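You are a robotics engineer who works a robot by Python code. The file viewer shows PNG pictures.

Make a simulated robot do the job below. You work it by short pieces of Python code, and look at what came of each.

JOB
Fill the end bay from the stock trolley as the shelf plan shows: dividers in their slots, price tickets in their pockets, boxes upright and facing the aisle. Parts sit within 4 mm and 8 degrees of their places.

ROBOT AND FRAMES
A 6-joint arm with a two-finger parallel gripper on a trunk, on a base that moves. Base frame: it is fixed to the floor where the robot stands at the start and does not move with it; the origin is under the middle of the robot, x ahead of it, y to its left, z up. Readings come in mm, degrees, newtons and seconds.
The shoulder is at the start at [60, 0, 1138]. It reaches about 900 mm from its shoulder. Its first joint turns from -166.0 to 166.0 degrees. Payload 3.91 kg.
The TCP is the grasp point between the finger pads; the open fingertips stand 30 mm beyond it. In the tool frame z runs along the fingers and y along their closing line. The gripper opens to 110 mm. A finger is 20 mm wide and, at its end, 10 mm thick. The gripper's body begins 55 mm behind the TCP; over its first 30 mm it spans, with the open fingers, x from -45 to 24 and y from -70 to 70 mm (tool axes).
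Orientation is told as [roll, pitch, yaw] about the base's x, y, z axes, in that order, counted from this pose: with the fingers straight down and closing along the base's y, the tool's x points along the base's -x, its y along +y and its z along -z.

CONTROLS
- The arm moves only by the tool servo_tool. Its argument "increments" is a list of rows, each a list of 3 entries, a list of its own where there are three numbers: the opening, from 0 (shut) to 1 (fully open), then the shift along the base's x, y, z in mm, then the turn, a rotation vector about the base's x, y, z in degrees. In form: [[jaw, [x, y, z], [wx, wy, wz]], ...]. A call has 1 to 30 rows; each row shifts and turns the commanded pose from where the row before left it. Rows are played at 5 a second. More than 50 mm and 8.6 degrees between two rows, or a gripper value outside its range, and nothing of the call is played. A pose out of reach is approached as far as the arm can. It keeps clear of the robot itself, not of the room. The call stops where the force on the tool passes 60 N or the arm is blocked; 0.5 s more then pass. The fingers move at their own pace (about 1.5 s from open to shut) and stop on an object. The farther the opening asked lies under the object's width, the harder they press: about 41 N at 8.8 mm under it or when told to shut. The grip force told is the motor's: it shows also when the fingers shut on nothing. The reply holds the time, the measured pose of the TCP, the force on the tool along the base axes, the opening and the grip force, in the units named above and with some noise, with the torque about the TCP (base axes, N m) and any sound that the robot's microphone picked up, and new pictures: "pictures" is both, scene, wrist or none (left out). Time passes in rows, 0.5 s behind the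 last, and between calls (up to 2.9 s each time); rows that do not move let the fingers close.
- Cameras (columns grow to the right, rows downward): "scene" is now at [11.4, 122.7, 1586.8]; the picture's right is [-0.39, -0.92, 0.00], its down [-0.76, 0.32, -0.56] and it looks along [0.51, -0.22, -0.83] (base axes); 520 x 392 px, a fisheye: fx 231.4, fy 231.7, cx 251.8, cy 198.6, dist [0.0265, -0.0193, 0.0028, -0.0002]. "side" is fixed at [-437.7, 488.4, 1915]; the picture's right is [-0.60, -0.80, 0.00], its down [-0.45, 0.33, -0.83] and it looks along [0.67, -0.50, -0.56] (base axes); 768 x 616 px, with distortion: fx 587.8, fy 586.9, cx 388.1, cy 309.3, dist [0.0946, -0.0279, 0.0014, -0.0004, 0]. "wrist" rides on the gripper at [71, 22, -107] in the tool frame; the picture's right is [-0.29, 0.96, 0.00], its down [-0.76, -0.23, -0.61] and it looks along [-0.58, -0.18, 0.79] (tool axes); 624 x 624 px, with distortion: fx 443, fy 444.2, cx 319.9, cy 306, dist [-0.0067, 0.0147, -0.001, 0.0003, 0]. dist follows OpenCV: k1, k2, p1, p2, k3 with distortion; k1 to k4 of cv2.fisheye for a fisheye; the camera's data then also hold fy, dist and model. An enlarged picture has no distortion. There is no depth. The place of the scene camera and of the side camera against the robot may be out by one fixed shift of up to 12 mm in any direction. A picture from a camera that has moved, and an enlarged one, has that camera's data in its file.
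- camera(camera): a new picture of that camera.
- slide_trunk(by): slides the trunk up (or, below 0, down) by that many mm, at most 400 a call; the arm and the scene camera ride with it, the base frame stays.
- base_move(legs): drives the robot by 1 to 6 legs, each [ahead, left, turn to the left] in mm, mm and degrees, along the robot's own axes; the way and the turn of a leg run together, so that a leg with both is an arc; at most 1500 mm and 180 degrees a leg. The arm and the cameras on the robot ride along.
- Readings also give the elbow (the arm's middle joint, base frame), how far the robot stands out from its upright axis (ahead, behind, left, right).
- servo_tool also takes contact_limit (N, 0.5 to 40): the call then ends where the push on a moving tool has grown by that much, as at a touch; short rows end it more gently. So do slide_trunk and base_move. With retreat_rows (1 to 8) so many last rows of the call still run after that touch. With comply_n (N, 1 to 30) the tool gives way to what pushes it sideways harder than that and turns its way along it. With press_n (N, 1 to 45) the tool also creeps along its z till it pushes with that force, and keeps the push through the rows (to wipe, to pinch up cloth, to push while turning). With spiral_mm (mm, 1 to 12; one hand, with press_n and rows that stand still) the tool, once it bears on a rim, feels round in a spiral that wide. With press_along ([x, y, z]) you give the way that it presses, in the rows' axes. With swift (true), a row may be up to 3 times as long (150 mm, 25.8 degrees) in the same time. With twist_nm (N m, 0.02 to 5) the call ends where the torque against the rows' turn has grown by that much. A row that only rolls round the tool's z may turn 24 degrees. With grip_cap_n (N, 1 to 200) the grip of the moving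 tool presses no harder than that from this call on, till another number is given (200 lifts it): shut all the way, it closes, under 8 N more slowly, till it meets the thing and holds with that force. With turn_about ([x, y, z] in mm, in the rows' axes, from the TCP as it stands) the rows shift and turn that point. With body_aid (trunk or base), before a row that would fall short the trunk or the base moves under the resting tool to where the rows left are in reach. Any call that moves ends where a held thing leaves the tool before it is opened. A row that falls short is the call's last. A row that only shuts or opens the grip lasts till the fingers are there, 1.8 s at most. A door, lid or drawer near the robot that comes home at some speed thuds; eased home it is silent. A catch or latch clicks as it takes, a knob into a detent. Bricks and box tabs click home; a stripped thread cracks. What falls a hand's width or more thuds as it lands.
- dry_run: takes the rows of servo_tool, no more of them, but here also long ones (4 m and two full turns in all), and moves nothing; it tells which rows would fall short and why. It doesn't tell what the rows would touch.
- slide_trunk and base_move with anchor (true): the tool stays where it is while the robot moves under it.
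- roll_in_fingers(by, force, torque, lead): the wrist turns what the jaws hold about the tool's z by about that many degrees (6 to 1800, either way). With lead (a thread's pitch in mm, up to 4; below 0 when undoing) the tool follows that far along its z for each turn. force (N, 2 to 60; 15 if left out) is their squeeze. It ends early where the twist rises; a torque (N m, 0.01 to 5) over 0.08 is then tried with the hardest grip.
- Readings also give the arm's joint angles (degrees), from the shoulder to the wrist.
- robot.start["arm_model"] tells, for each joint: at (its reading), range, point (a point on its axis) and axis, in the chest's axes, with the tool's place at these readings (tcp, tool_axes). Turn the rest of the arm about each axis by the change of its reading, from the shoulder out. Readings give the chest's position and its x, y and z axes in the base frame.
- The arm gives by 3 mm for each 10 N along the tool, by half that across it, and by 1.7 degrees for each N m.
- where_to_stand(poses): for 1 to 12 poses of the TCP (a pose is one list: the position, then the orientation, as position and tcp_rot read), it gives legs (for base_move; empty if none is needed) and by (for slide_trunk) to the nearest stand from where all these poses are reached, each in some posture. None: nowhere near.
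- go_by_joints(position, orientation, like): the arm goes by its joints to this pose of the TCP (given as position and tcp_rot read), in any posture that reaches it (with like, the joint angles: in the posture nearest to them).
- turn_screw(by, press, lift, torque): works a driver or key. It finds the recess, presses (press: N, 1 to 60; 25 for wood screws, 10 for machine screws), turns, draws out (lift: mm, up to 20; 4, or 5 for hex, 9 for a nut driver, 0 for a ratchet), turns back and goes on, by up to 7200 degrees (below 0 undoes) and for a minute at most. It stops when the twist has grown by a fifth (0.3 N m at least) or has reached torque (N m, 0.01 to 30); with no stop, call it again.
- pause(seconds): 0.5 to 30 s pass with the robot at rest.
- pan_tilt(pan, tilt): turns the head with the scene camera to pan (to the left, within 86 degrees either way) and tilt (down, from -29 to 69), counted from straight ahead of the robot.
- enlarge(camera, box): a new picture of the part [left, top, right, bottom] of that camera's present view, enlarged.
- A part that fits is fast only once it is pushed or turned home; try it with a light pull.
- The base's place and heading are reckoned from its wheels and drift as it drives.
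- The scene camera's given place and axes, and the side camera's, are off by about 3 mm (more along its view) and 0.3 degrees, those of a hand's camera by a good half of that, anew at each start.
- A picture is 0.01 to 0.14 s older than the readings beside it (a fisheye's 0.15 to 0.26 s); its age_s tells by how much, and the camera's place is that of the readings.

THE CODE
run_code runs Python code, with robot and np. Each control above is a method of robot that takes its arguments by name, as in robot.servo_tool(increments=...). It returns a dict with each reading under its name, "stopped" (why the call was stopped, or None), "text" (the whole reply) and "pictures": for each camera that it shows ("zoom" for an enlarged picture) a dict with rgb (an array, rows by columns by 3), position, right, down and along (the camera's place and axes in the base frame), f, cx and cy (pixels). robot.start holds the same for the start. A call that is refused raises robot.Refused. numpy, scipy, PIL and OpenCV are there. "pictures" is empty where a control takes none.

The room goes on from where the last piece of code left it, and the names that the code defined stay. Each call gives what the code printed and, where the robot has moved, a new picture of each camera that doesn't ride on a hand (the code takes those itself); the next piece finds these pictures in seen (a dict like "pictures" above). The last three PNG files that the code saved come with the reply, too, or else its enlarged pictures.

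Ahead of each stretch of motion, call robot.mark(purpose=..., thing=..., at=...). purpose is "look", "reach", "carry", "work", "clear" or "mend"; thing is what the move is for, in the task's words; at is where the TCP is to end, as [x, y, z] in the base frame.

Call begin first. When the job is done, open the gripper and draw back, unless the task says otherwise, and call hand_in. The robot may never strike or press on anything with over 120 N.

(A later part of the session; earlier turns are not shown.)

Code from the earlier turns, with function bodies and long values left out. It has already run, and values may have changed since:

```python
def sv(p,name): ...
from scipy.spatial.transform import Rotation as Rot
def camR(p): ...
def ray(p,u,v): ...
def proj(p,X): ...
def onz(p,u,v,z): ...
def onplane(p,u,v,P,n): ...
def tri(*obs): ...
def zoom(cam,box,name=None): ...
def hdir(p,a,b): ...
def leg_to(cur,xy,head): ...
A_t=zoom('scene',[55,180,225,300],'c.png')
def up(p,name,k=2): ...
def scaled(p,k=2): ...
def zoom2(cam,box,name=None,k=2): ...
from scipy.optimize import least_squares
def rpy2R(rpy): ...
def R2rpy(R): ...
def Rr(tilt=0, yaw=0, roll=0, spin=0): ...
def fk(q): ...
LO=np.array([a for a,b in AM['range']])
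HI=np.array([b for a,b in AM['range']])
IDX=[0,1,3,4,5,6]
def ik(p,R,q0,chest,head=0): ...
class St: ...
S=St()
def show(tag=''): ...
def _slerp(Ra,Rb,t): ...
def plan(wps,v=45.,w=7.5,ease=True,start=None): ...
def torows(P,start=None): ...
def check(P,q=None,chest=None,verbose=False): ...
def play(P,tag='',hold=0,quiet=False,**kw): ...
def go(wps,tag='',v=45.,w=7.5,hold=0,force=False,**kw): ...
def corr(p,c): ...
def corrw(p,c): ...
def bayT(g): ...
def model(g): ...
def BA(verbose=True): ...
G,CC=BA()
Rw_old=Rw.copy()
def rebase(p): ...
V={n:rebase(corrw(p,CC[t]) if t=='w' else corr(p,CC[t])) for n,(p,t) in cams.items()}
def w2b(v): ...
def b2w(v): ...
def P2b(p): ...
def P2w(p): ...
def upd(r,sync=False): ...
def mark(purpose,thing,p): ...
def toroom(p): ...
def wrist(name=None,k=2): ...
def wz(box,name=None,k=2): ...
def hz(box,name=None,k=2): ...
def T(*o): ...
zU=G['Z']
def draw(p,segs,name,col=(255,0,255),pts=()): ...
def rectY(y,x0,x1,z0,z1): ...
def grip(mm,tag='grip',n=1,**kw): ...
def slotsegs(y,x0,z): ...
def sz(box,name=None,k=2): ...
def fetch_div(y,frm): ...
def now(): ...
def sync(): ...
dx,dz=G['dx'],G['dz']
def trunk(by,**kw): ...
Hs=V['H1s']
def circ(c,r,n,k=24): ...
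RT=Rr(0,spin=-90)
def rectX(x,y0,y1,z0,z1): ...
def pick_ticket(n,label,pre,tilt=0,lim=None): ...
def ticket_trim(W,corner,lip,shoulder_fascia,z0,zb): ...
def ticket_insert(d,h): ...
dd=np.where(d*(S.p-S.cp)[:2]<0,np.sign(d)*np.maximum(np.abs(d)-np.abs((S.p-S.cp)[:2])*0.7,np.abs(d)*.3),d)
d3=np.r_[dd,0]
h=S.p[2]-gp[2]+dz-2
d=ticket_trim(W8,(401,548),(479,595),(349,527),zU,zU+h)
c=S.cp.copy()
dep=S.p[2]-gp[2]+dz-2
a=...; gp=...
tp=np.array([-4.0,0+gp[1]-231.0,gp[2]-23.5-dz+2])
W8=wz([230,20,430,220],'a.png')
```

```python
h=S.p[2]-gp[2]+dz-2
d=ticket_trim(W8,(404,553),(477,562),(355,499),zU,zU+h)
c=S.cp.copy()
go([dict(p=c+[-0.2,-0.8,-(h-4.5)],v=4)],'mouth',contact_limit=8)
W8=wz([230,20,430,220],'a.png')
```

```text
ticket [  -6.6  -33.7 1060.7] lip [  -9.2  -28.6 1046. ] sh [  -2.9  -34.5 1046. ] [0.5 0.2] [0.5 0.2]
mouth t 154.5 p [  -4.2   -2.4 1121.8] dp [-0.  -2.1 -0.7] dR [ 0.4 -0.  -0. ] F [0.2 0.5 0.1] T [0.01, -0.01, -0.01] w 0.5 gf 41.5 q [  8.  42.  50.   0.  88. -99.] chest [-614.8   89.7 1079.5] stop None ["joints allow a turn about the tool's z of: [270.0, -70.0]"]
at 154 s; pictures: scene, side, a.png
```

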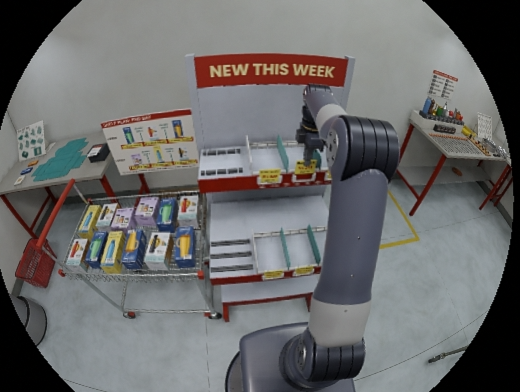

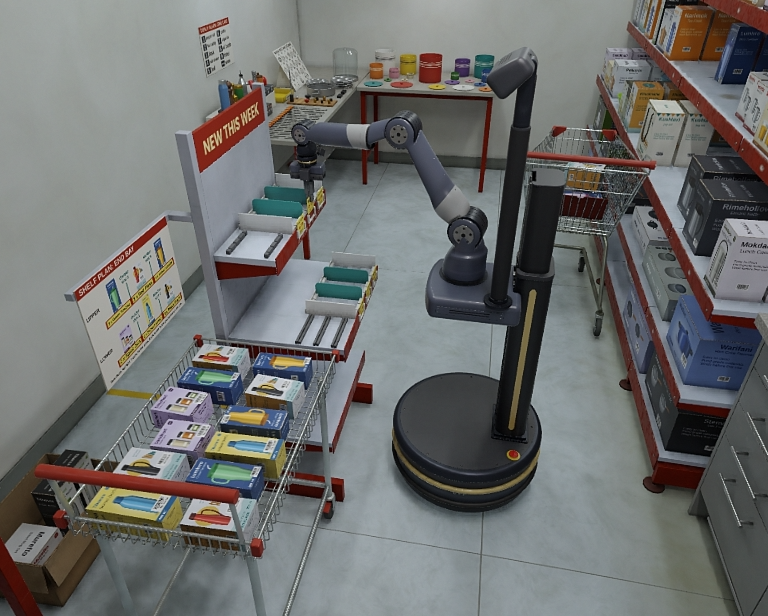

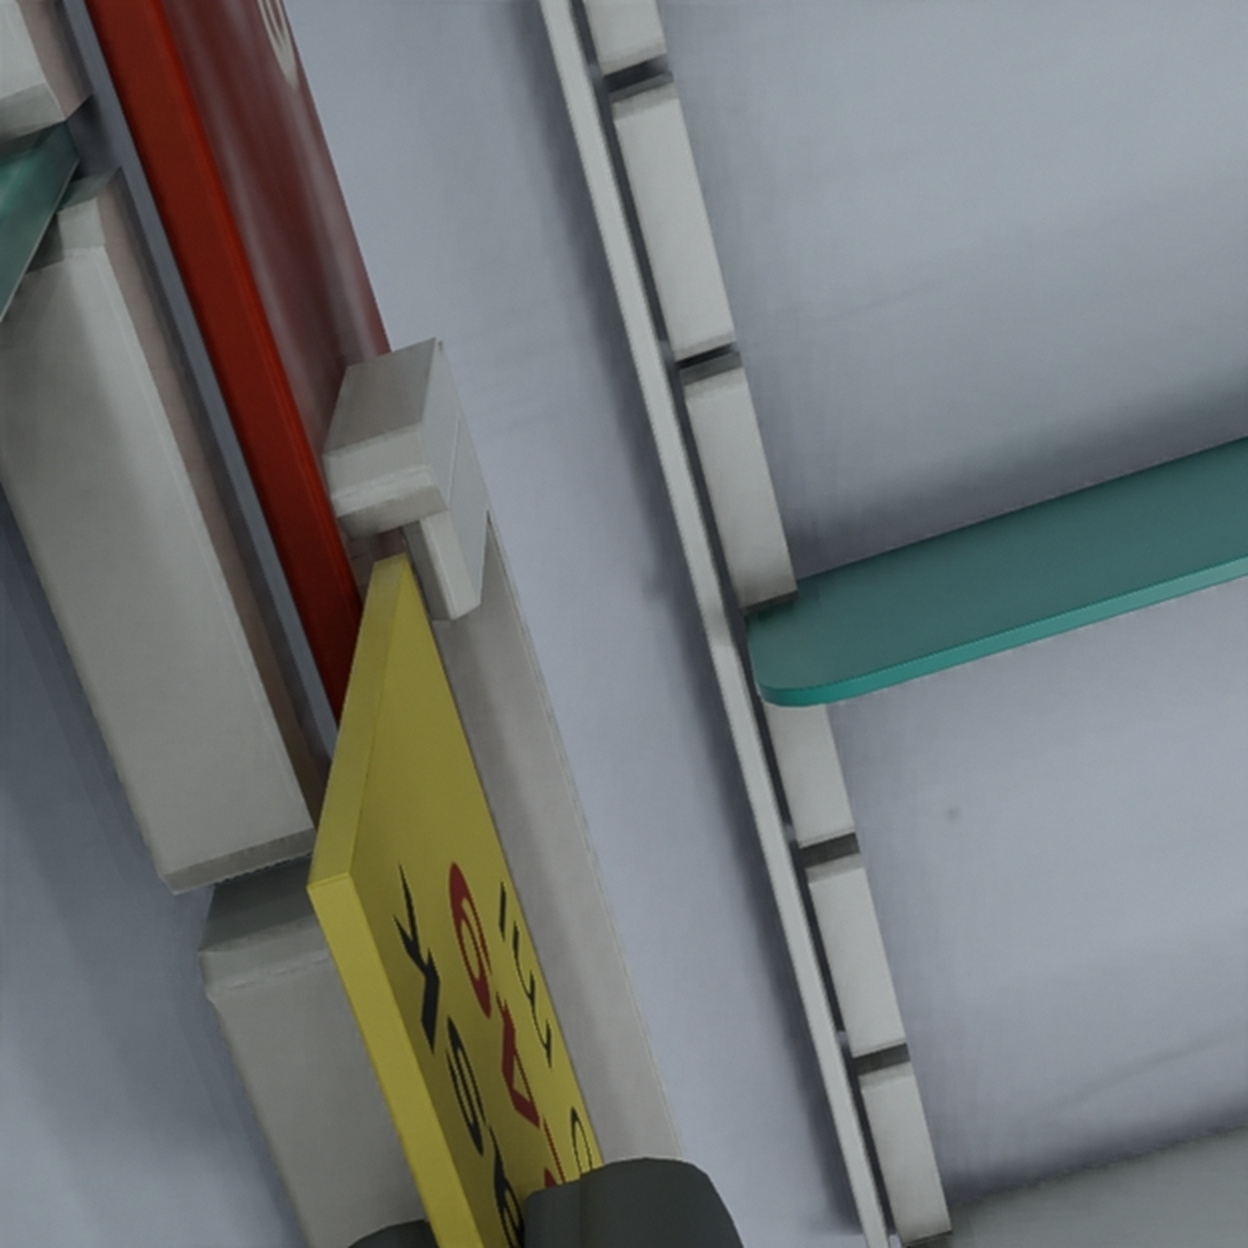

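```python
h=S.p[2]-gp[2]+dz-2
d=ticket_trim(W8,(404,553),(478,607),(351,540),zU,zU+h)
c=S.cp.copy()
go([dict(p=c+[0.4,0.3,-2],v=3,b=0),dict(p=c+[0.5,0.3,-12],v=4,b=0),dict(p=c+[0.6,0.3,-31],v=5)],'insert',contact_limit=8)
dep=S.p[2]-gp[2]+dz-2; print('depth',dep)
assert dep<-20
mark('clear','Red Flask price ticket',[-60,0,1140])
grip(14,'open')
TA=hz([125,190,210,280],'a.png'); TB=hz([60,195,145,285],'b.png'); TS=sz([140,335,325,480],'c.png')
```

```text
ticket [  -5.9  -35.2 1050.6] lip [  -8.7  -29.9 1046. ] sh [  -2.5  -35.9 1046. ] [0.3 0.4] [0.2 0.4]
insert STOP t 156.8 p [  -5.3   -1.6 1096.7] dp [-1.7 -1.6  5.2] dR [ 0.3 -0.1  0.1] F [ 1.1 -0.1  2.3] T [-0.01, -0.05, 0.02] w 0.5 gf 41.2 q [  8.  43.  53.   0.  84. -99.] chest [-614.9   89.9 1079.4] stop stopped in row 8: the force on the tool changed by as much as was asked; the commanded pose now lies on the row's line, as far along as the tool got ["joints allow a turn about the tool's z of: [270.0, -70.0]", "stopped in row 8: the force on the tool changed by as much as was asked; the commanded pose now lies on the row's line, as far along as the tool got"]
depth -21.48005636356129
open t 157.4 p [  -4.     0.7 1093.7] dp [ 1.3  2.3 -3. ] dR [-0.   0.1 -0.1] F [0.2 0.4 0.3] T [0.01, 0.0, 0.0] w 13.9 gf 0.0 q [  8.  43.  53.   0.  84. -99.] chest [-614.8   89.7 1079.4] stop None ['mean force: [-0.05, 0.28, 0.65]', "joints allow a turn about the tool's z of: [270.0, -70.0]"]
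at 157 s; pictures: scene, side, a.png, b.png, c.png
```

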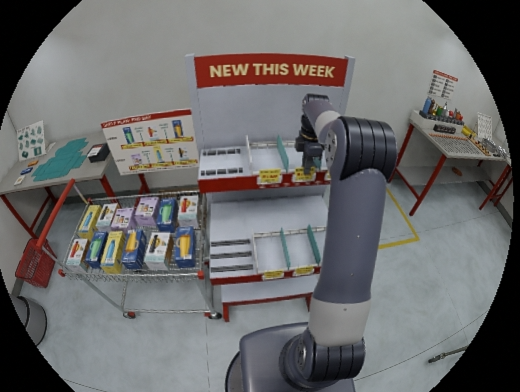

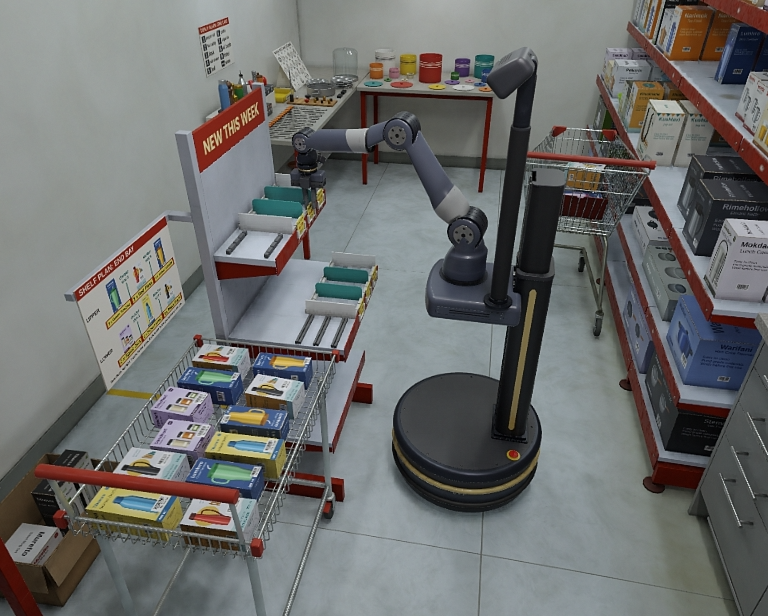

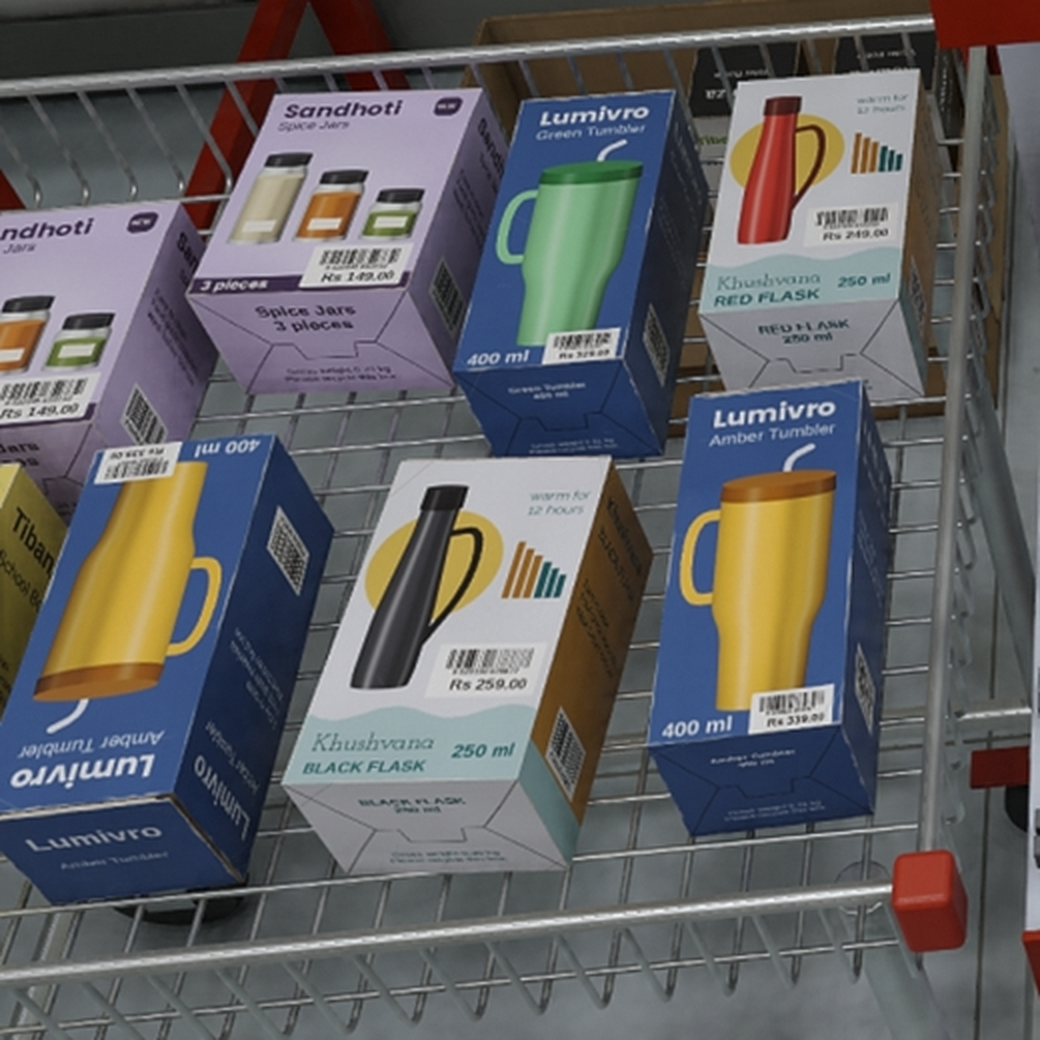

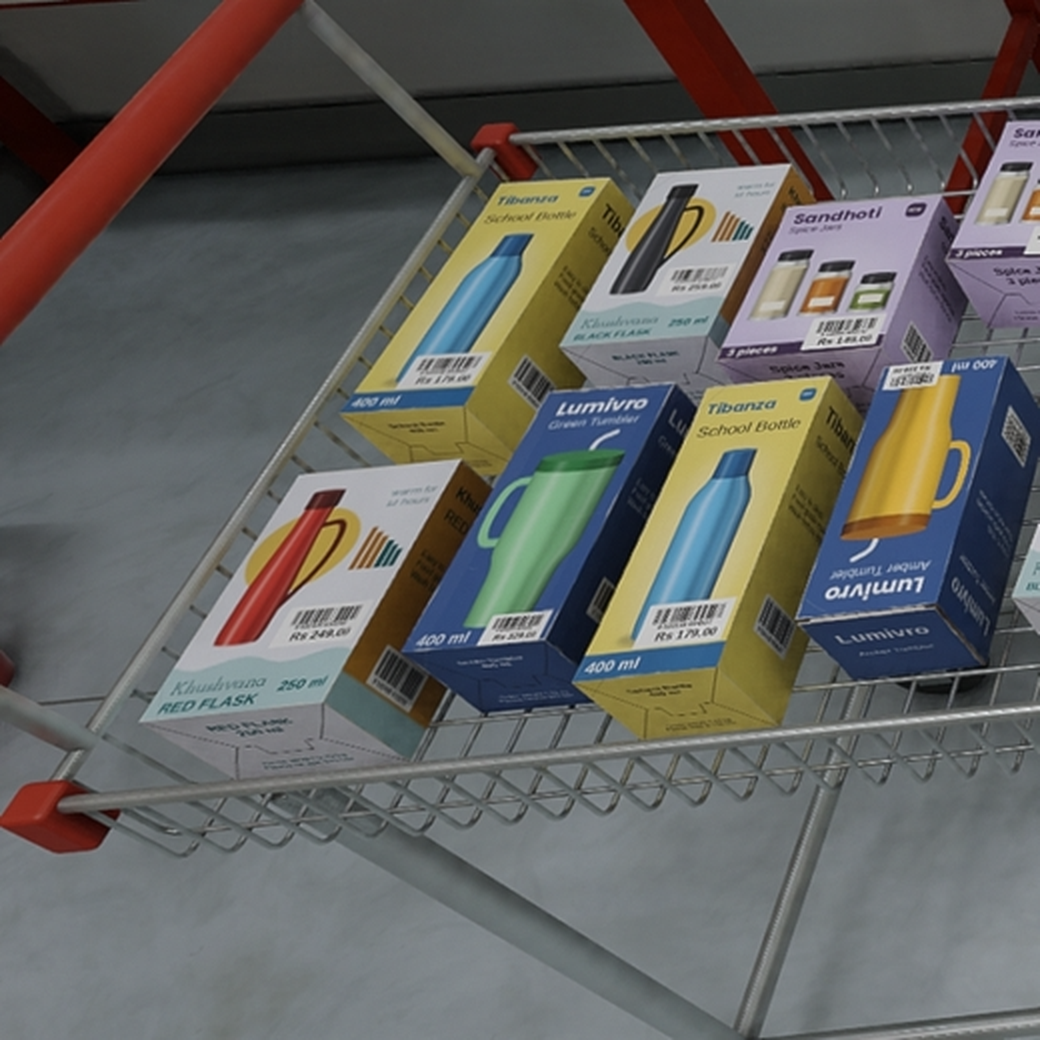

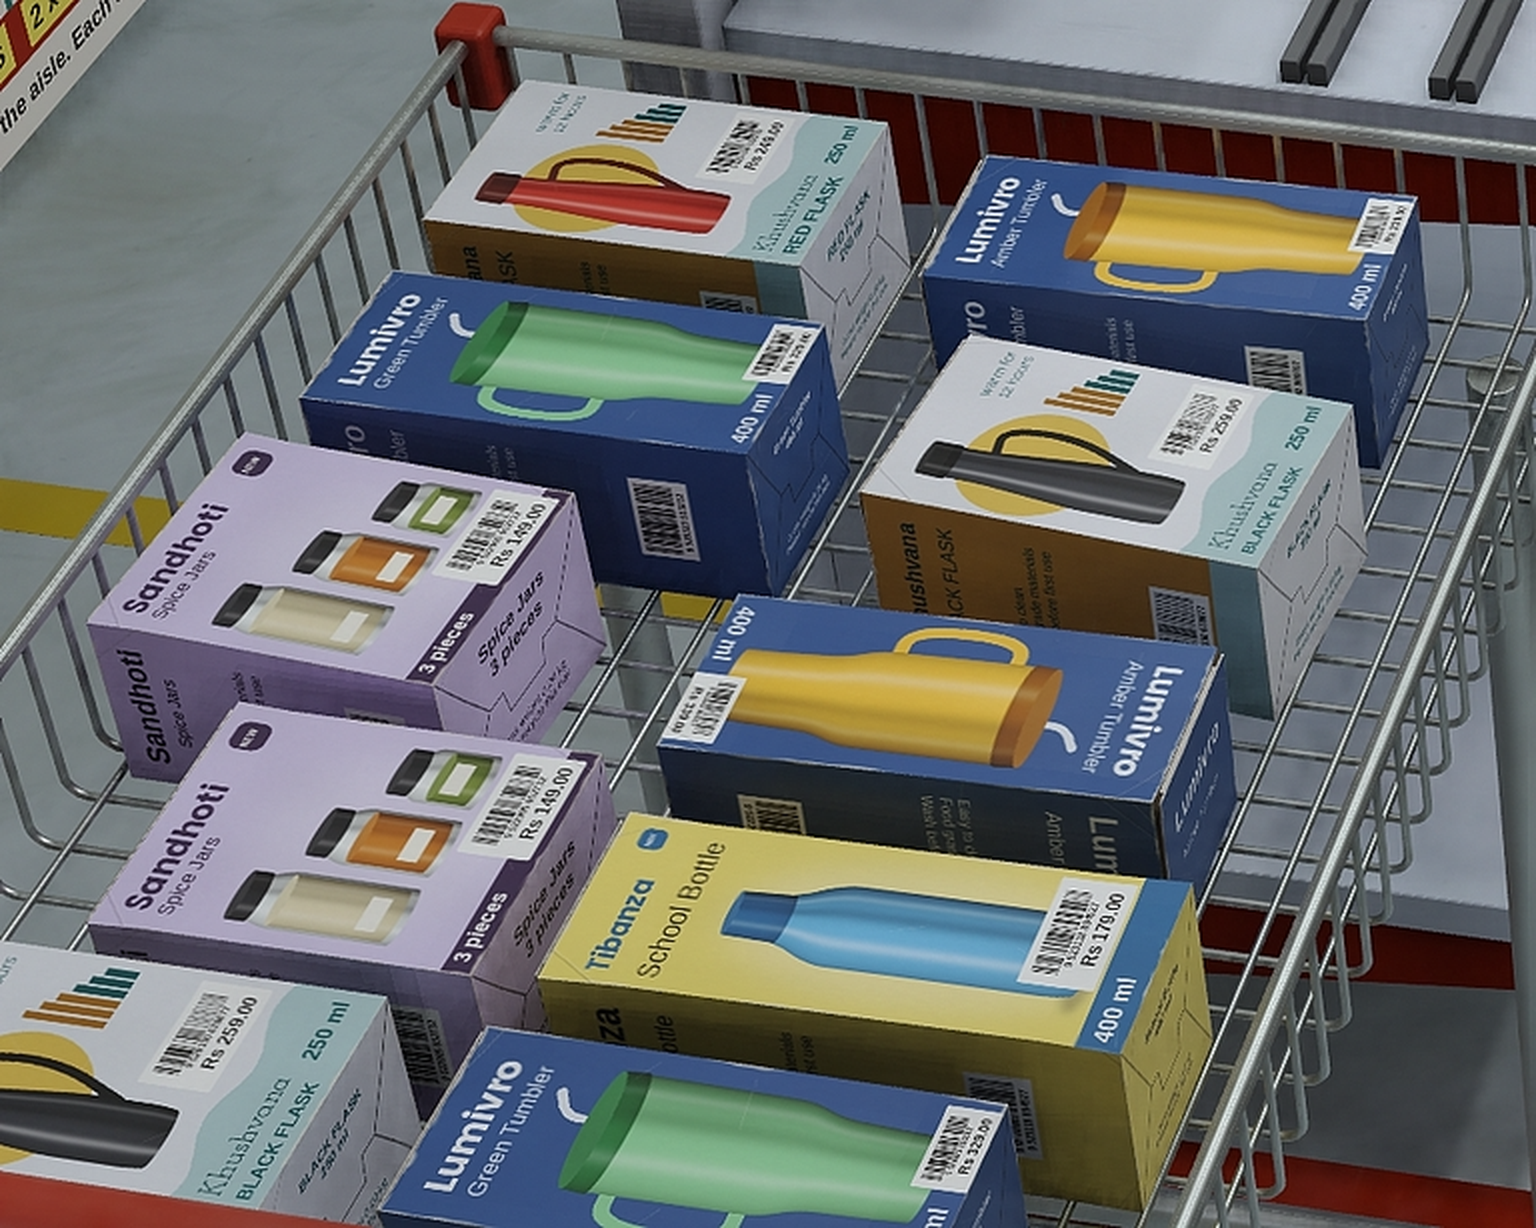

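```python
TS2=sz([25,430,275,570],'c.png')
```

```text
at 157 s; pictures: c.png
```

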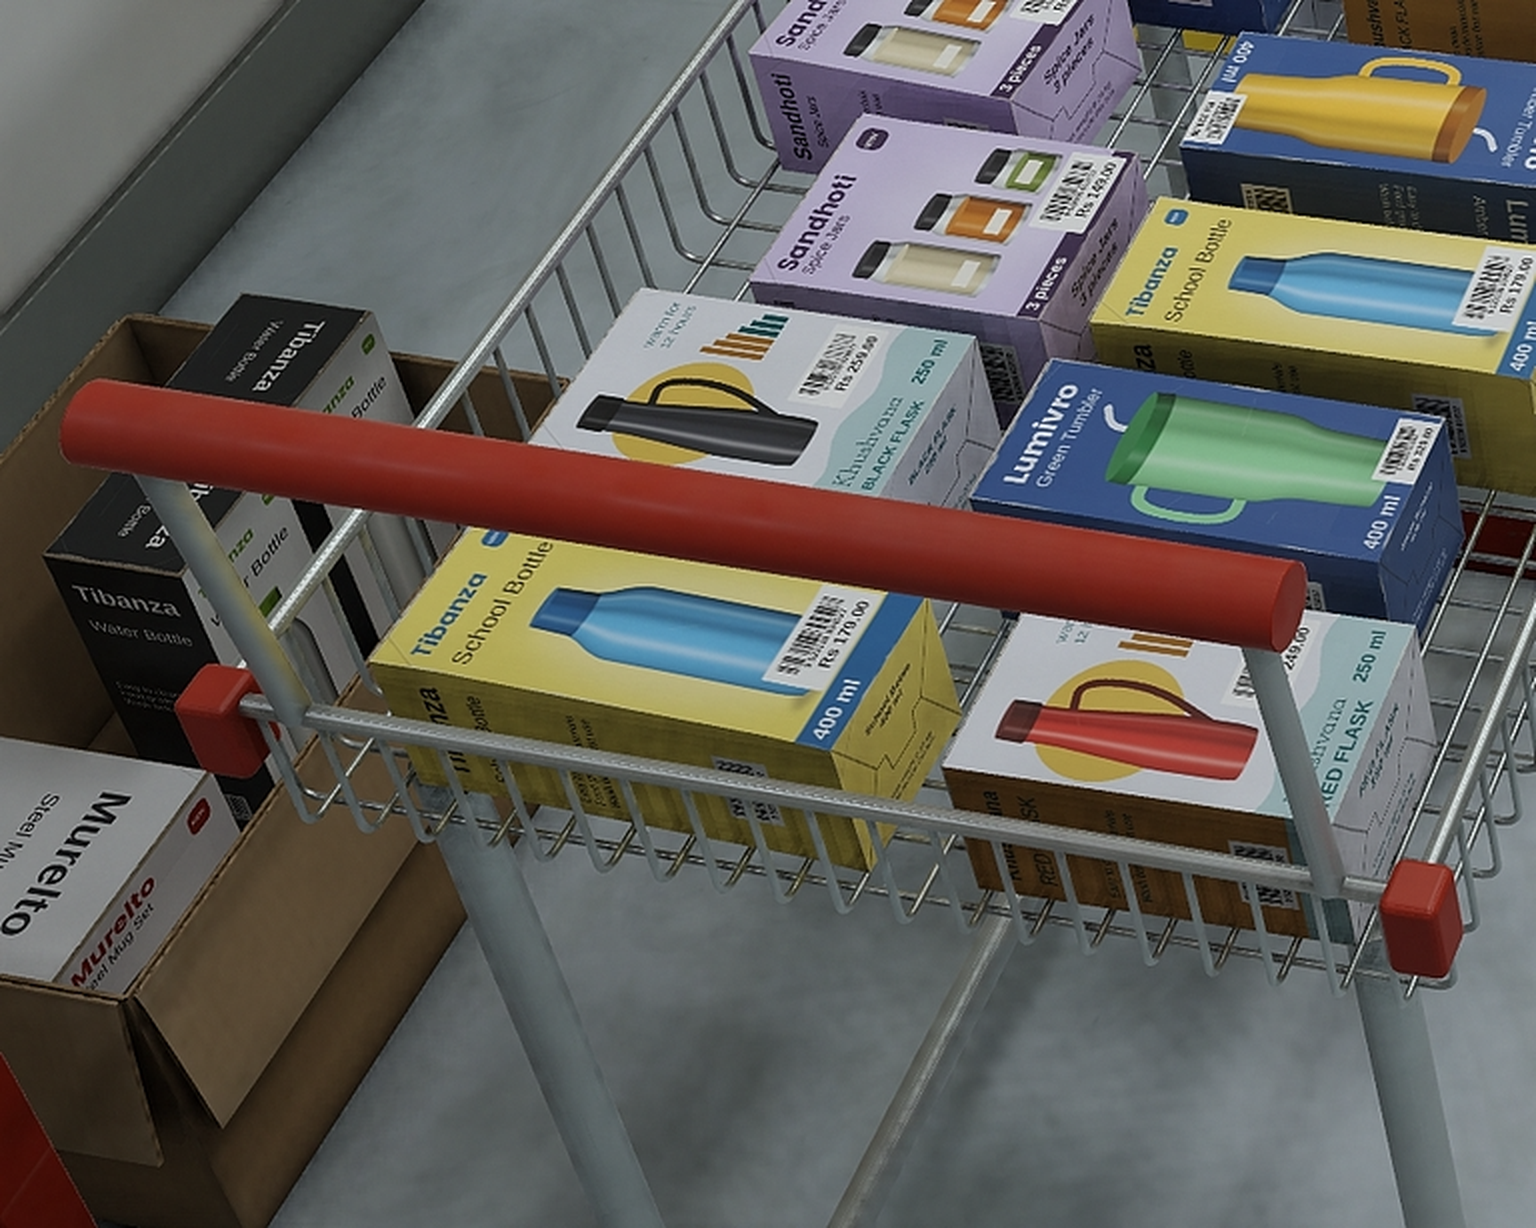

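```python
BO={
'A1':[(TA,dict(TL=(691,396),TR=(862,381),BL=(648,745),BR=(840,729),BL0=(692,837),BR0=(873,815))),(TS,dict(TR=(986,156),BR=(1418,197),BL=(1365,320),TL=(921,277),BL0=(1379,468),BR0=(1428,347)))],
'K1':[(TA,dict(TL=(399,461),TR=(611,456),BL=(284,784),BR=(522,782),BL0=(347,874),BR0=(569,869),TR0=(653,553))),(TS,dict(TR=(968,335),BR=(1352,404),BL=(1256,569),TL=(861,494),BL0=(1273,718),BR0=(1367,553)))],
'A2':[(TA,dict(BR=(97,450),BL=(274,434),TL=(172,794),BL0=(333,531),TL0=(245,880))),(TS,dict(BL=(739,594),TL=(1217,646),TR=(1153,801),BR=(657,746),TL0=(1237,800))),(TB,dict(BR=(885,367),BL=(1007,357),TL=(937,606),TR=(795,620),TL0=(987,666)))],
'R2':[(TA,dict(TL=(738,82),TR=(919,69),BL=(699,311),BR=(895,298),BR0=(925,396))),(TS,dict(TR=(523,80),BR=(887,123),BL=(800,266),TL=(424,220),BR0=(910,270)))],
'G2':[(TA,dict(TL=(522,100),TR=(675,90),BL=(453,371),BR=(622,362),BR0=(663,455))),(TS,dict(TR=(392,271),BR=(821,323),BL=(748,455),TL=(301,398),BL0=(775,598),BR0=(849,470)))],
'P1':[(TA,dict(TL=(276,94),TR=(482,88),BL=(186,294),BR=(406,287),BL0=(250,393),BR0=(455,387))),(TS,dict(TR=(246,433),BR=(572,492),BL=(436,684),TL=(88,622),TL0=(133,776),BR0=(607,645)))],
'P2':[(TA,dict(TR=(181,201),BR=(93,420))),(TS,dict(TR=(242,702),BR=(601,755),BL=(472,975),TL=(88,923))),(TB,dict(TL=(788,207),TR=(942,197),BL=(717,361),BR=(881,346)))],
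'S1':[(TS,dict(TR=(630,813),BR=(1192,883),BL=(1119,1053),TL=(538,980),BL0=(1143,1210),BR0=(1213,1040))),(TB,dict(TL=(706,388),TR=(830,374),BL=(572,683),BR=(718,668),BL0=(641,740),BR0=(780,724)))],
'G1':[(TB,dict(TL=(550,390),TR=(675,383),BL=(401,651),BR=(543,641),BL0=(484,712))),(TS2,dict(TR=(1052,359),BR=(1443,415),BL=(1381,563),TL=(972,497),BR0=(1465,540)))],
'R1':[(TB,dict(TL=(300,474),TR=(461,460),BL=(138,722),BR=(324,703),BL0=(236,780))),(TS2,dict(TL=(943,767),BR=(1415,623)))],
'K2':[(TB,dict(TL=(658,173),TR=(791,164),BL=(560,346),BR=(707,335))),(TS2,dict(TR=(641,289),BR=(975,336)))],
'S2':[(TB,dict(TL=(500,183),TR=(610,178),BL=(340,413),BR=(465,405))),(TS2,dict(TL=(367,659),BL=(832,751),BR=(930,598),BL0=(872,868),BR0=(962,712)))]}
TY={'A':0,'G':0,'K':1,'R':1,'P':2,'S':3}
def bcorner(b,dim,z0,c):
    W,H,D=dim; u=np.array([np.cos(np.radians(b[2])),np.sin(np.radians(b[2])),0]); l=np.array([-u[1],u[0],0])
    return np.array([b[0],b[1],z0+(0 if c.endswith('0') else D)])+u*H/2*(1 if c[0]=='T' else -1)+l*W/2*(1 if c[1]=='L' else -1)
names=list(BO); x0=[]
for n in names:
    p,dd=BO[n][-1] if n in('P2',) else BO[n][0]; x0+=list(np.mean([onz(p,*uv,750) for k,uv in dd.items() if not k.endswith('0')],0)[:2])+[180 if n=='A2' else 0]
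x0+=[70,160,70]*4+[680]+[0]*3
def fb(x,det=False):
    e=[]
    for i,n in enumerate(names):
        for p,dd in BO[n]:
            q=corr(p,np.r_[x[-3:],0,0,0]) if p in (None,) else p
            if p is TS or p is TS2: q=corr(p,np.r_[x[-3:],0,0,0])
            for k,uv in dd.items():
                r=proj(q,bcorner(x[3*i:3*i+3],x[36+3*TY[n[0]]:39+3*TY[n[0]]],x[48],k))[0]-uv; e.append(r)
                if det and np.abs(r).max()>5: print(n,k,r)
    return np.r_[np.concatenate(e)/2,x[-3:]/3]
s=least_squares(fb,x0,loss='soft_l1'); fb(s.x,True)
BX={n:s.x[3*i:3*i+3].copy() for i,n in enumerate(names)}; DIM={k:s.x[36+3*v:39+3*v].copy() for k,v in TY.items()}; ZT=s.x[48]
for n in names: print(n,BX[n],DIM[n[0]])
print(ZT,s.x[-3:],np.std(s.fun)*2)
print('rim',T((TA,925,868),(V['C3'],808,1003)),'rim far',T((TB,497,133),(TS2,220,688)),'rim near L',T((TB,45,800),(TS2,1422,885)))
print('handle',onplane(TS2,1289,606,[-205,0,0],[1,0,0]),onplane(TS2,75,420,[200,0,0],[1,0,0]))
print('handle',T((rebase(corr(toroom(A_t) if False else {**A_t,'position':Rw_old.T@A_t['position'],'right':Rw_old.T@A_t['right'],'down':Rw_old.T@A_t['down'],'along':Rw_old.T@A_t['along']},CC['h'])),144,113),(TS2,75,420)))
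```

```text
A1 BR [-0.6 -5.7]
G2 BL0 [0.  5.9]
S2 BR [-2.1 -5.1]
A1 [-29.7 467.7   1.8] [ 71.7 166.5  70.7]
K1 [-46.2 584.5  -4.3] [ 87.3 147.   70.8]
A2 [-33.1 711.8 181.8] [ 71.7 166.5  70.7]
R2 [172.5 465.7   0. ] [ 87.3 147.   70.8]
G2 [160.4 574.8   0.3] [ 71.7 166.5  70.7]
P1 [193.6 685.3  -3.4] [ 97.7 126.5  71.2]
P2 [128.6 805.9   0.1] [ 97.7 126.5  71.2]
S1 [-48.1 814.5   1.1] [ 71.3 186.6  70.8]
G1 [-32.1 909.1  -0.3] [ 71.7 166.5  70.7]
R1 [ -67.1 1015.8    1.2] [ 87.3 147.   70.8]
K2 [160.1 911.4   0.2] [ 87.3 147.   70.8]
S2 [ 140.6 1023.6   -1.4] [ 71.3 186.6  70.8]
681.9486525711405 [-2.2 -0.4  2.1] 1.4683546304925037
rim (array([-177.7,  392.5,  757.3]), [1.0, 1.0]) rim far (array([ 281.8, 1080.1,  755.5]), [0.7, 0.7]) rim near L (array([-179.7, 1078. ,  752.9]), [0.5, 0.5])
handle [-205.  1166.7 1014.6] [ 200. 1156.  999.]
handle (array([ 265.3, 1099.5,  918.9]), [4.2, 4.2])
at 157 s; pictures: none, as the robot has not moved
```

```python
Wv=V['W1']
def intool(W,X): return W['R'].T@(X-W['tcp'])
for uv in [(805,374),(862,368),(880,390),(900,433),(937,433),(965,490),(1000,550),(1048,628)]:
    print(uv,intool(Wv,onplane(Wv,*uv,Wv['tcp']+Wv['R']@[10,0,0],Wv['R'][:,0]))-[0,30.05,0])
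for a,b in [((374,693),(1020,588)),((480,748),(1085,670))]: pass
H1v=V['H1']
for uv in [(1020,588),(1062,592),(1086,668),(1032,706),(978,694),(958,622)]: print('cam',intool(Wv,onplane(Hs,*uv,Wv['tcp']+Wv['R']@[0,26,0],Wv['R'][:,1])))
for uv in [(557,648),(590,535),(600,668)]: print('backbox',intool(Wv,onplane(Hs,*uv,Wv['tcp']+Wv['R']@[0,20,0],Wv['R'][:,1])))
def old(p): return rebase(corr({**p,**{k:Rw_old.T@p[k] for k in ('position','right','down','along')}},CC['h']))
Atv=old(A_t)
Q1=hz([40,170,125,300],'a.png'); Q2=hz([110,270,240,335],'b.png'); Q3=sz([220,440,360,616],'c.png',1)
```

```text
(805, 374) [10.   0.7 31.1]
(862, 368) [10.   9.2 27.5]
(880, 390) [10.  10.  18.5]
(900, 433) [10.   9.7  4.5]
(937, 433) [10. 14.  2.]
(965, 490) [ 10.   13.4 -12.8]
(1000, 550) [ 10.   13.4 -25.7]
(1048, 628) [ 10.   13.5 -39.3]
cam [  74.2   26.  -129.6]
cam [  85.2   26.  -133.2]
cam [  97.8   26.  -116.5]
cam [  87.2   26.  -100.6]
cam [ 72.4  26.  -97.6]
cam [  61.2   26.  -114. ]
backbox [-41.8  20.  -59.3]
backbox [-41.7  20.  -92.8]
backbox [-29.   20.  -58.9]
at 157 s; pictures: a.png, b.png, c.png
```

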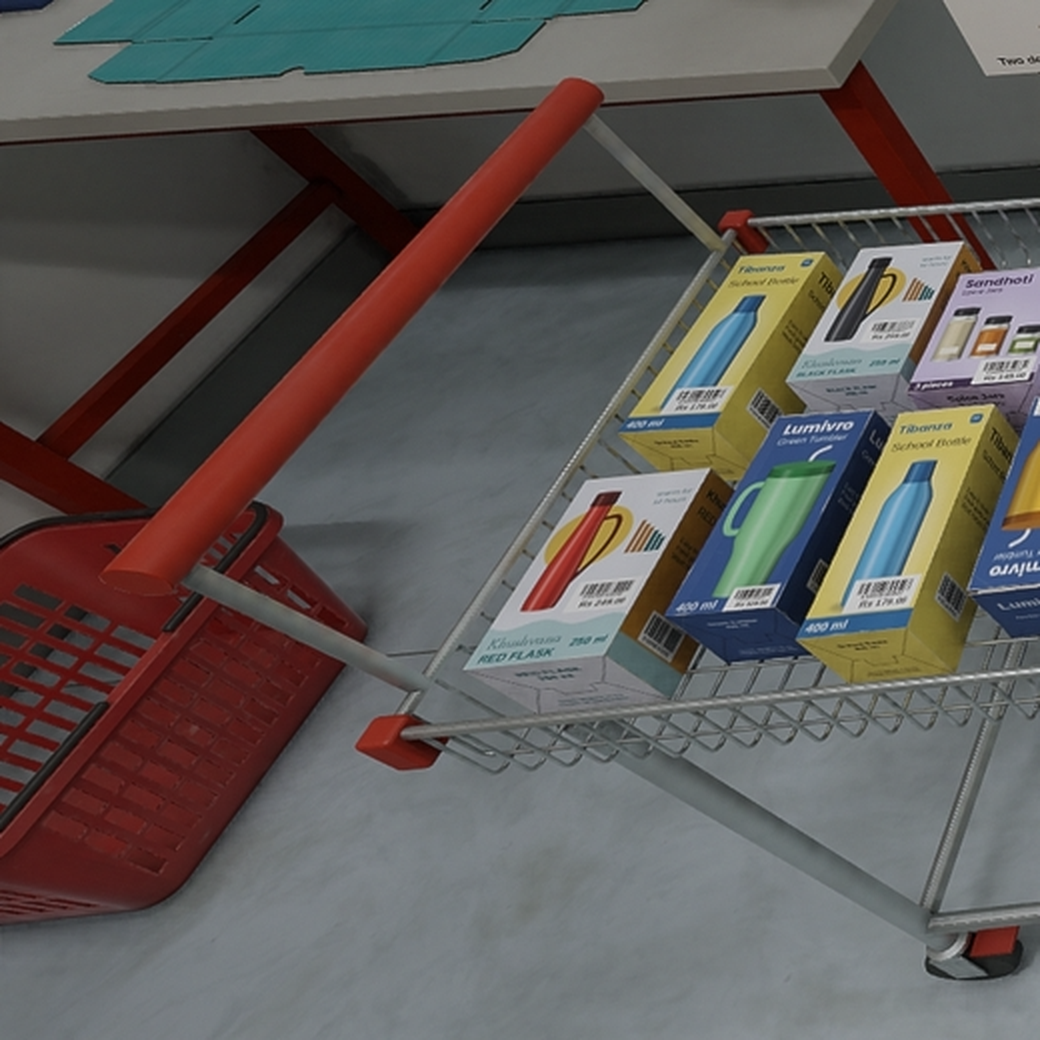

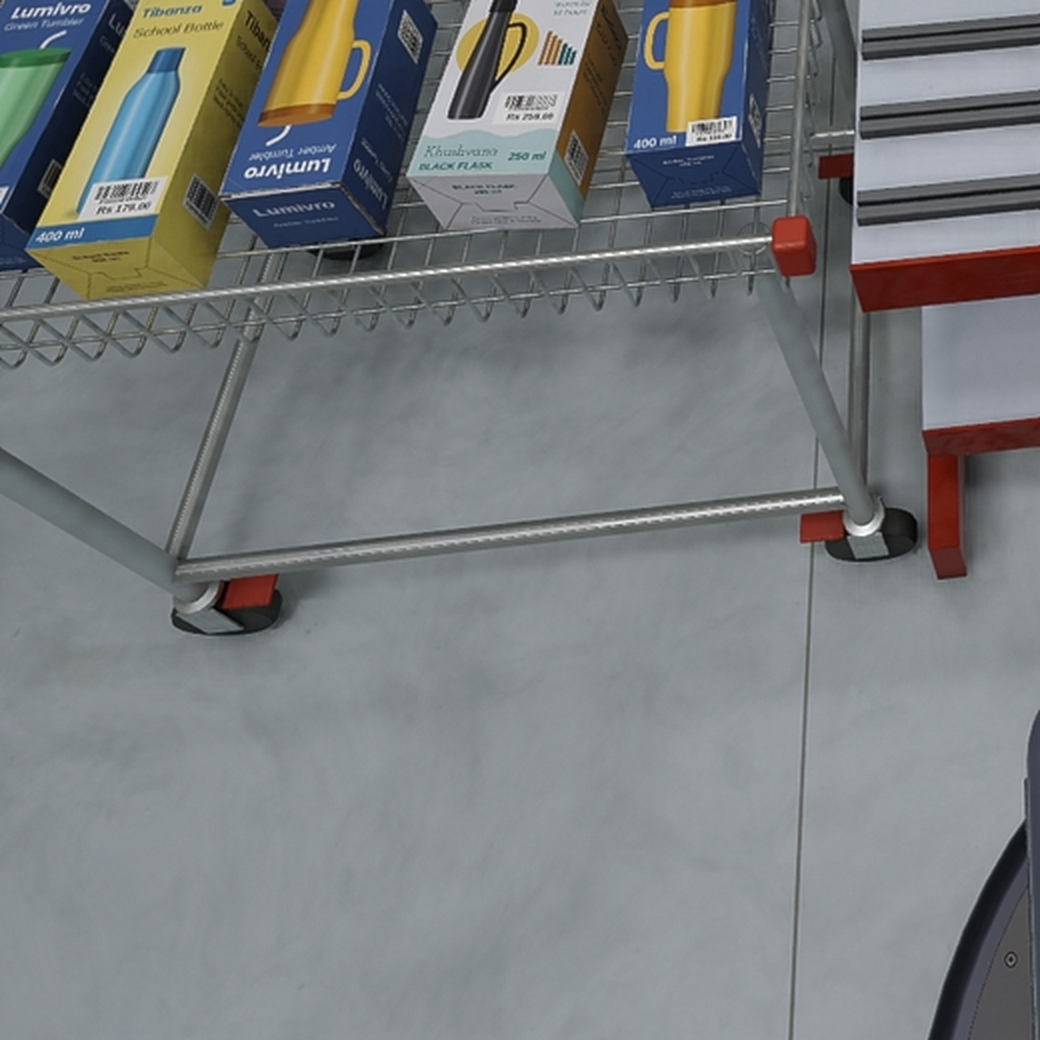

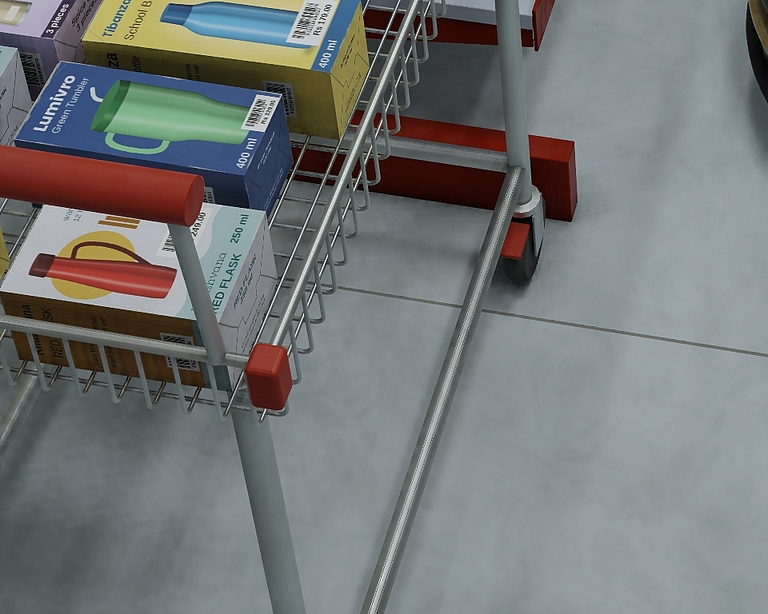

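```python
print('handle near end',T((Q1,138,579),(TS2,1289,606)),'far',T((Q1,580,92),(TS2,75,420)))
print('post foot near',T((Q1,422,683),(TS2,1330,880)),'far',T((Q1,720,245),(TS2,295,713)))
print('leg',T((Q2,863,520),(Q3,522,205)),'foot',onz(Q2,938,578,0),onz(Q2,967,575,0),onz(Q3,572,221,0),'wheel',onz(Q2,225,635,15),onz(Q2,870,560,15))
print('rim R',onz(TA,900,890,750),onz(TA,0,977,750),onz(TA,932,700,750),onz(TA,975,100,750),'rim L',onz(TB,450,210,750),onz(TB,130,690,750), onz(TS2,800,795,750))
print('base low shelf',onplane(Q2,923,432,[-150,0,0],[1,0,0]))
```

```text
handle near end (array([-162.5, 1096.2,  919.2]), [0.0, 0.0]) far (array([ 266.1, 1099.6,  920.2]), [2.7, 2.7])
post foot near (array([-147.4, 1080.8,  751. ]), [0.2, 0.2]) far (array([ 250.9, 1082.8,  751.9]), [0.8, 0.8])
leg (array([-137.6,  435.9,  100.1]), [0.6, 0.6]) foot [-167.7  374.2    0. ] [-168.   345.4    0. ] [-170.4  369.6    0. ] wheel [-151.1 1053.9   15. ] [-149.   439.7   15. ]
rim R [-180.3  402.4  750. ] [-180.6  714.   750. ] [-103.8  395.6  750. ] [224.3 394.7 750. ] rim L [ 215.6 1082.2  750. ] [-121.2 1076.5  750. ] [  52.8 1081.3  750. ]
base low shelf [-150.   355.5  337.7]
at 157 s; pictures: none, as the robot has not moved
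```

```python
Q4=hz([95,100,205,185],'a.png',1); Q5=sz([60,205,200,400],'b.png',1)
```

```text
at 157 s; pictures: a.png, b.png
```

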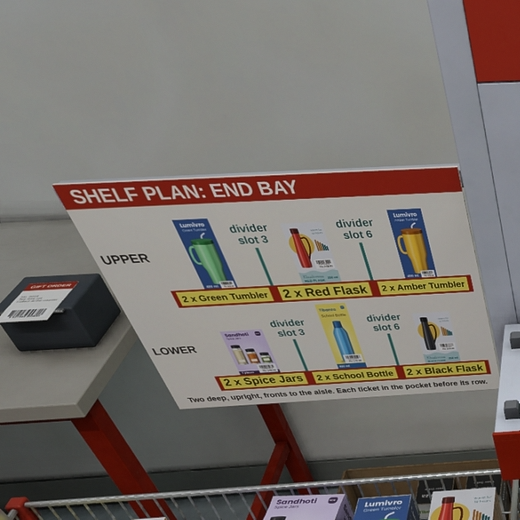

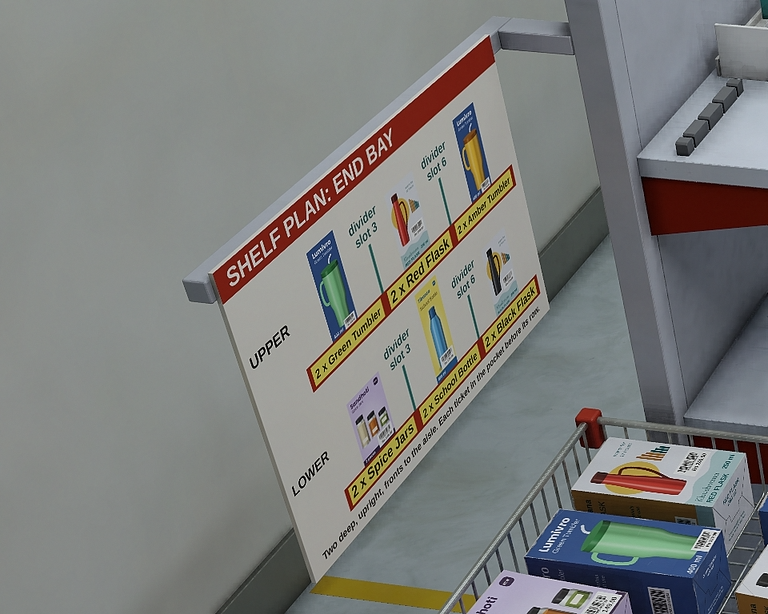

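```python
print('sign',T((Q4,54,185),(Q5,213,275)),T((Q4,179,408),(Q5,316,583)))
ZU=zU; ZLs=737.0; DXs=-201.0
def aabb(n,x,y,z): 
    lo=np.array([x[0],y[0],z[0]],float); hi=np.array([x[1],y[1],z[1]],float); return (n,(lo+hi)/2,np.eye(3),(hi-lo)/2)
ENV=[]
for s,ox,oz in (('U',0,ZU),('L',DXs,ZLs)):
    ENV+=[aabb(s+'shelf',(ox,196),(-200,358),(oz-22,oz)),aabb(s+'fascia',(ox-1,ox+3),(-200,358),(oz-54,oz+6)),aabb(s+'teethF',(ox+3,ox+14.5),(-180,180),(oz,oz+13)),aabb(s+'teethB',(ox+172.5,ox+187),(-180,180),(oz,oz+20))]
    for y in (-180,-60,60,180): ENV.append(aabb(s+'div%d'%y,(ox+4,ox+182),(y-3,y+3),(oz,oz+61)))
    for y in (-120,0,120): ENV+=[aabb(s+'ticket',(ox-5,ox),(y-36,y+36),(oz-28,oz+32)),aabb(s+'pocket',(ox-8,ox),(y-42,y+42),(oz-29,oz+3))]
ENV+=[aabb('bracket',(3,196),(345,358),(940,1030)),aabb('back',(196,250),(-230,392),(0,1520)),aabb('sign',(320,350),(370,900),(790,1150)),
 aabb('rimF',(-186,-175),(385,1090),(680,756)),aabb('rimB',(276,288),(385,1090),(680,756)),aabb('rimR',(-186,288),(389,400),(680,756)),aabb('rimL',(-186,288),(1075,1086),(680,756)),
 aabb('tfloor',(-186,288),(385,1090),(670,682)),aabb('handle',(-165,268),(1082,1114),(903,936)),aabb('postF',(-155,-140),(1074,1105),(750,905)),aabb('postB',(243,258),(1076,1105),(750,905)),aabb('corner',(-192,-166),(380,406),(725,760))]
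DIMS={'A':(71.3,166,70.5),'G':(71.3,166,70.5),'K':(87,146.5,70.5),'R':(87,146.5,70.5),'P':(97.3,126.3,70.5),'S':(71.2,186.3,70.5)}
def tro_pose(n):
    b=BX[n]; W,H,D=DIMS[n[0]]; u=np.array([np.cos(np.radians(b[2])),np.sin(np.radians(b[2])),0]); l=np.array([-u[1],u[0],0])
    return np.array([b[0],b[1],ZT+D/2])-u*H/2, np.array([[0,0,-1.],l,u]).T
POSE={n:tro_pose(n) for n in names}
LANE={'G':('U',120),'R':('U',0),'A':('U',-120),'P':('L',120),'S':('L',0),'K':('L',-120)}
XB,XFr=130.8,54.2
def shelf_pose(n,back):
    s,y=LANE[n[0]]; return np.array([(XB if back else XFr)+(0 if s=='U' else DXs),y,ZU if s=='U' else ZLs]),np.eye(3)
def box_obb(n,pose=None):
    p,R=POSE[n] if pose is None else pose; W,H,D=DIMS[n[0]]; return (n,p+R[:,2]*H/2,R,np.array([D,W,H])/2)
def gridpts(x,y,z,st=10):
    g=[np.linspace(a,b,max(2,int(np.ceil((b-a)/st))+1)) for a,b in (x,y,z)]; P=np.array(np.meshgrid(*g,indexing='ij')).reshape(3,-1).T
    m=np.zeros(len(P),bool)
    for i,(a,b) in enumerate((x,y,z)): m|=(np.abs(P[:,i]-a)<1e-6)|(np.abs(P[:,i]-b)<1e-6)
    return P[m]
FIN=np.r_[gridpts((-10,10),(0,10),(2,30),7),gridpts((-10,10),(0,14),(-55,2),7)]
BODY=np.r_[gridpts((-24,24),(-70,70),(-100,-55)),gridpts((-45,-24),(-22,22),(-95,-57))]
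CAMB=np.array([[74,0,-131],[86,0,-134],[99,0,-116],[88,0,-99],[72,0,-96],[60,0,-114.]]); CAMB=np.concatenate([CAMB+[0,y,0] for y in (8,20,32,44)])
def sdist(P,o):
    q=np.abs((P-o[1])@o[2])-o[3]; return np.linalg.norm(np.maximum(q,0),axis=1)+np.minimum(q.max(1),0)
def parts(p,R,jaw,q,chest,held=None):
    w=jaw*110/2; out={}
    out['fing']=(np.r_[FIN+[0,w,0],FIN*[1,-1,1]-[0,w,0]]@R.T+p,0); out['body']=(BODY@R.T+p,0); out['cam']=(CAMB@R.T+p,0)
    out['ring']=(p-np.outer([135,150,170],R[:,2]),38); out['wrist']=(np.array([p-205*R[:,2]]),46)
    J=fk(q)[2]@Rot.from_euler('z',S.head,degrees=True).as_matrix().T+chest
    out['fore']=(np.linspace(J[3],J[5],12)[:-1],46); out['upper']=(np.linspace(J[1],J[3],8),68)
    if held:
        n,pb,Rb_=held; W,H,D=DIMS[n[0]]; out['box']=((gridpts((-D/2,D/2),(-W/2,W/2),(0,H),12)@Rb_.T+pb)@R.T+p,0)
    return out
def clear(P,q,chest,held=None,skip=(),poses=None,thr=12):
    poses=POSE if poses is None else poses
    obs=ENV+[box_obb(n,poses[n]) for n in names if n not in skip]; res={}; Q=[]; err=0
    for i,(p,R,j) in enumerate(P):
        q,e,m=ik(p,R,q,chest,S.head); Q.append(q); err=max(err,e)
        for k,(X,r) in parts(p,R,j,q,chest,held).items():
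            c=X.mean(0); rad=np.linalg.norm(X-c,axis=1).max()+r
            for o in obs:
                if sdist(c[None],o)[0]-rad>thr: continue
                d=sdist(X,o).min()-r
                if d<thr and d<res.get((k,o[0]),(1e9,))[0]: res[(k,o[0])]=(round(float(d),1),i)
            if k=='box':
                d=min((np.hypot(X[:,0]-chest[0]-60,X[:,1]-chest[1])[X[:,2]<chest[2]+80]-75).min(initial=999),sdist(X,aabb('p',(chest[0]-200,chest[0]+185),(chest[1]-160,chest[1]+200),(chest[2]-290,chest[2]-165))).min())
                if d<40 and d<res.get((k,'robot'),(1e9,))[0]: res[(k,'robot')]=(round(float(d),1),i)
    Q=np.array(Q); mg=np.minimum(Q-LO,HI-Q)[:,IDX].min(0)
    return dict(n=len(P),err=round(err,1),marg=mg.round().astype(int).tolist(),j6=round(float(np.abs(Q[:,5]).min())),step=round(float(np.abs(np.diff(Q,axis=0)).max())) if len(Q)>1 else 0,near=res),Q
def grasp(n,tau,h,d):
    D=DIMS[n[0]][2]; pg=np.array([-D/2+d,0,h]); Rg=Rr(tau)
    return pg,Rg,(n,-Rg.T@pg,Rg.T)
def tcp_of(pose,g): return pose[0]+pose[1]@g[0],pose[1]@g[1]
qv=np.array([0,50,0,60,0,70,0.])
for n,y0,back,tau,h in (('A1',380,1,72,108),('K1',380,1,72,105),('S1',380,1,75,115)):
    chest=np.array([-512,y0,1050.]); g=grasp(n,tau,h,8); p,R=tcp_of(POSE[n],g); p2,R2=tcp_of(shelf_pose(n,back),g)
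    q,e,m=ik(p,R,qv,chest,S.head); print(n,p,q,round(e,1),clear([(p,R,(DIMS[n[0]][0]+14)/110)],q,chest,skip=[n])[0])
    q,e,m=ik(p2,R2,[50,40,0,60,80,60,-90],chest,S.head); print('   ',p2,q,round(e,1),clear([(p2-[x,0,0],R2,(DIMS[n[0]][0]+14)/110) for x in range(0,80,10)],q,chest,skip=[n])[0])
```

```text
sign (array([ 299.4,  812.7, 1181.4]), [0.5, 0.5]) (array([298.7, 814. , 885.9]), [0.2, 0.2])
A1 [ -4.7 468.5 744.4] [-11.2  67.7   0.   72.2   3.1  57.9   6.4] 0.0 {'n': 1, 'err': np.float64(0.0), 'marg': [153, 50, 70, 161, 57, 166], 'j6': 58, 'step': 0, 'near': {('fing', 'rimR'): (11.6, 0), ('fing', 'K1'): (11.3, 0)}}
    [ 103.6 -120.  1155. ] [ 53.1  55.7   0.   39.7  71.7  54.3 -83.6] 0.0 {'n': 8, 'err': np.float64(0.0), 'marg': [105, 62, 38, 88, 57, 80], 'j6': 54, 'step': 2, 'near': {}}
K1 [-14.5 582.1 744.4] [-22.6  69.6   0.   67.2   9.   59.7  20.3] 0.0 {'n': 1, 'err': np.float64(0.0), 'marg': [141, 48, 65, 155, 55, 152], 'j6': 60, 'step': 0, 'near': {}}
    [ -97.4 -120.   842. ] [  71.3   72.7    0.    68.9   92.2   65.  -139.3] 0.0 {'n': 8, 'err': np.float64(0.0), 'marg': [85, 45, 67, 72, 45, 30], 'j6': 65, 'step': 1, 'near': {}}
S1 [-26.2 814.9 744.4] [-43.4  84.3   0.   31.6  10.1  75.7  37.8] 0.0 {'n': 1, 'err': np.float64(0.0), 'marg': [121, 34, 30, 154, 39, 134], 'j6': 76, 'step': 0, 'near': {('fing', 'A2'): (10.5, 0), ('fing', 'G1'): (1.6, 0)}}
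    [-97.4   0.  852. ] [  66.6   65.3    0.    93.8  105.8   68.1 -159.2] 0.0 {'n': 8, 'err': np.float64(0.0), 'marg': [88, 53, 54, 58, 43, 10], 'j6': 68, 'step': 1, 'near': {}}
at 157 s; pictures: none, as the robot has not moved
```

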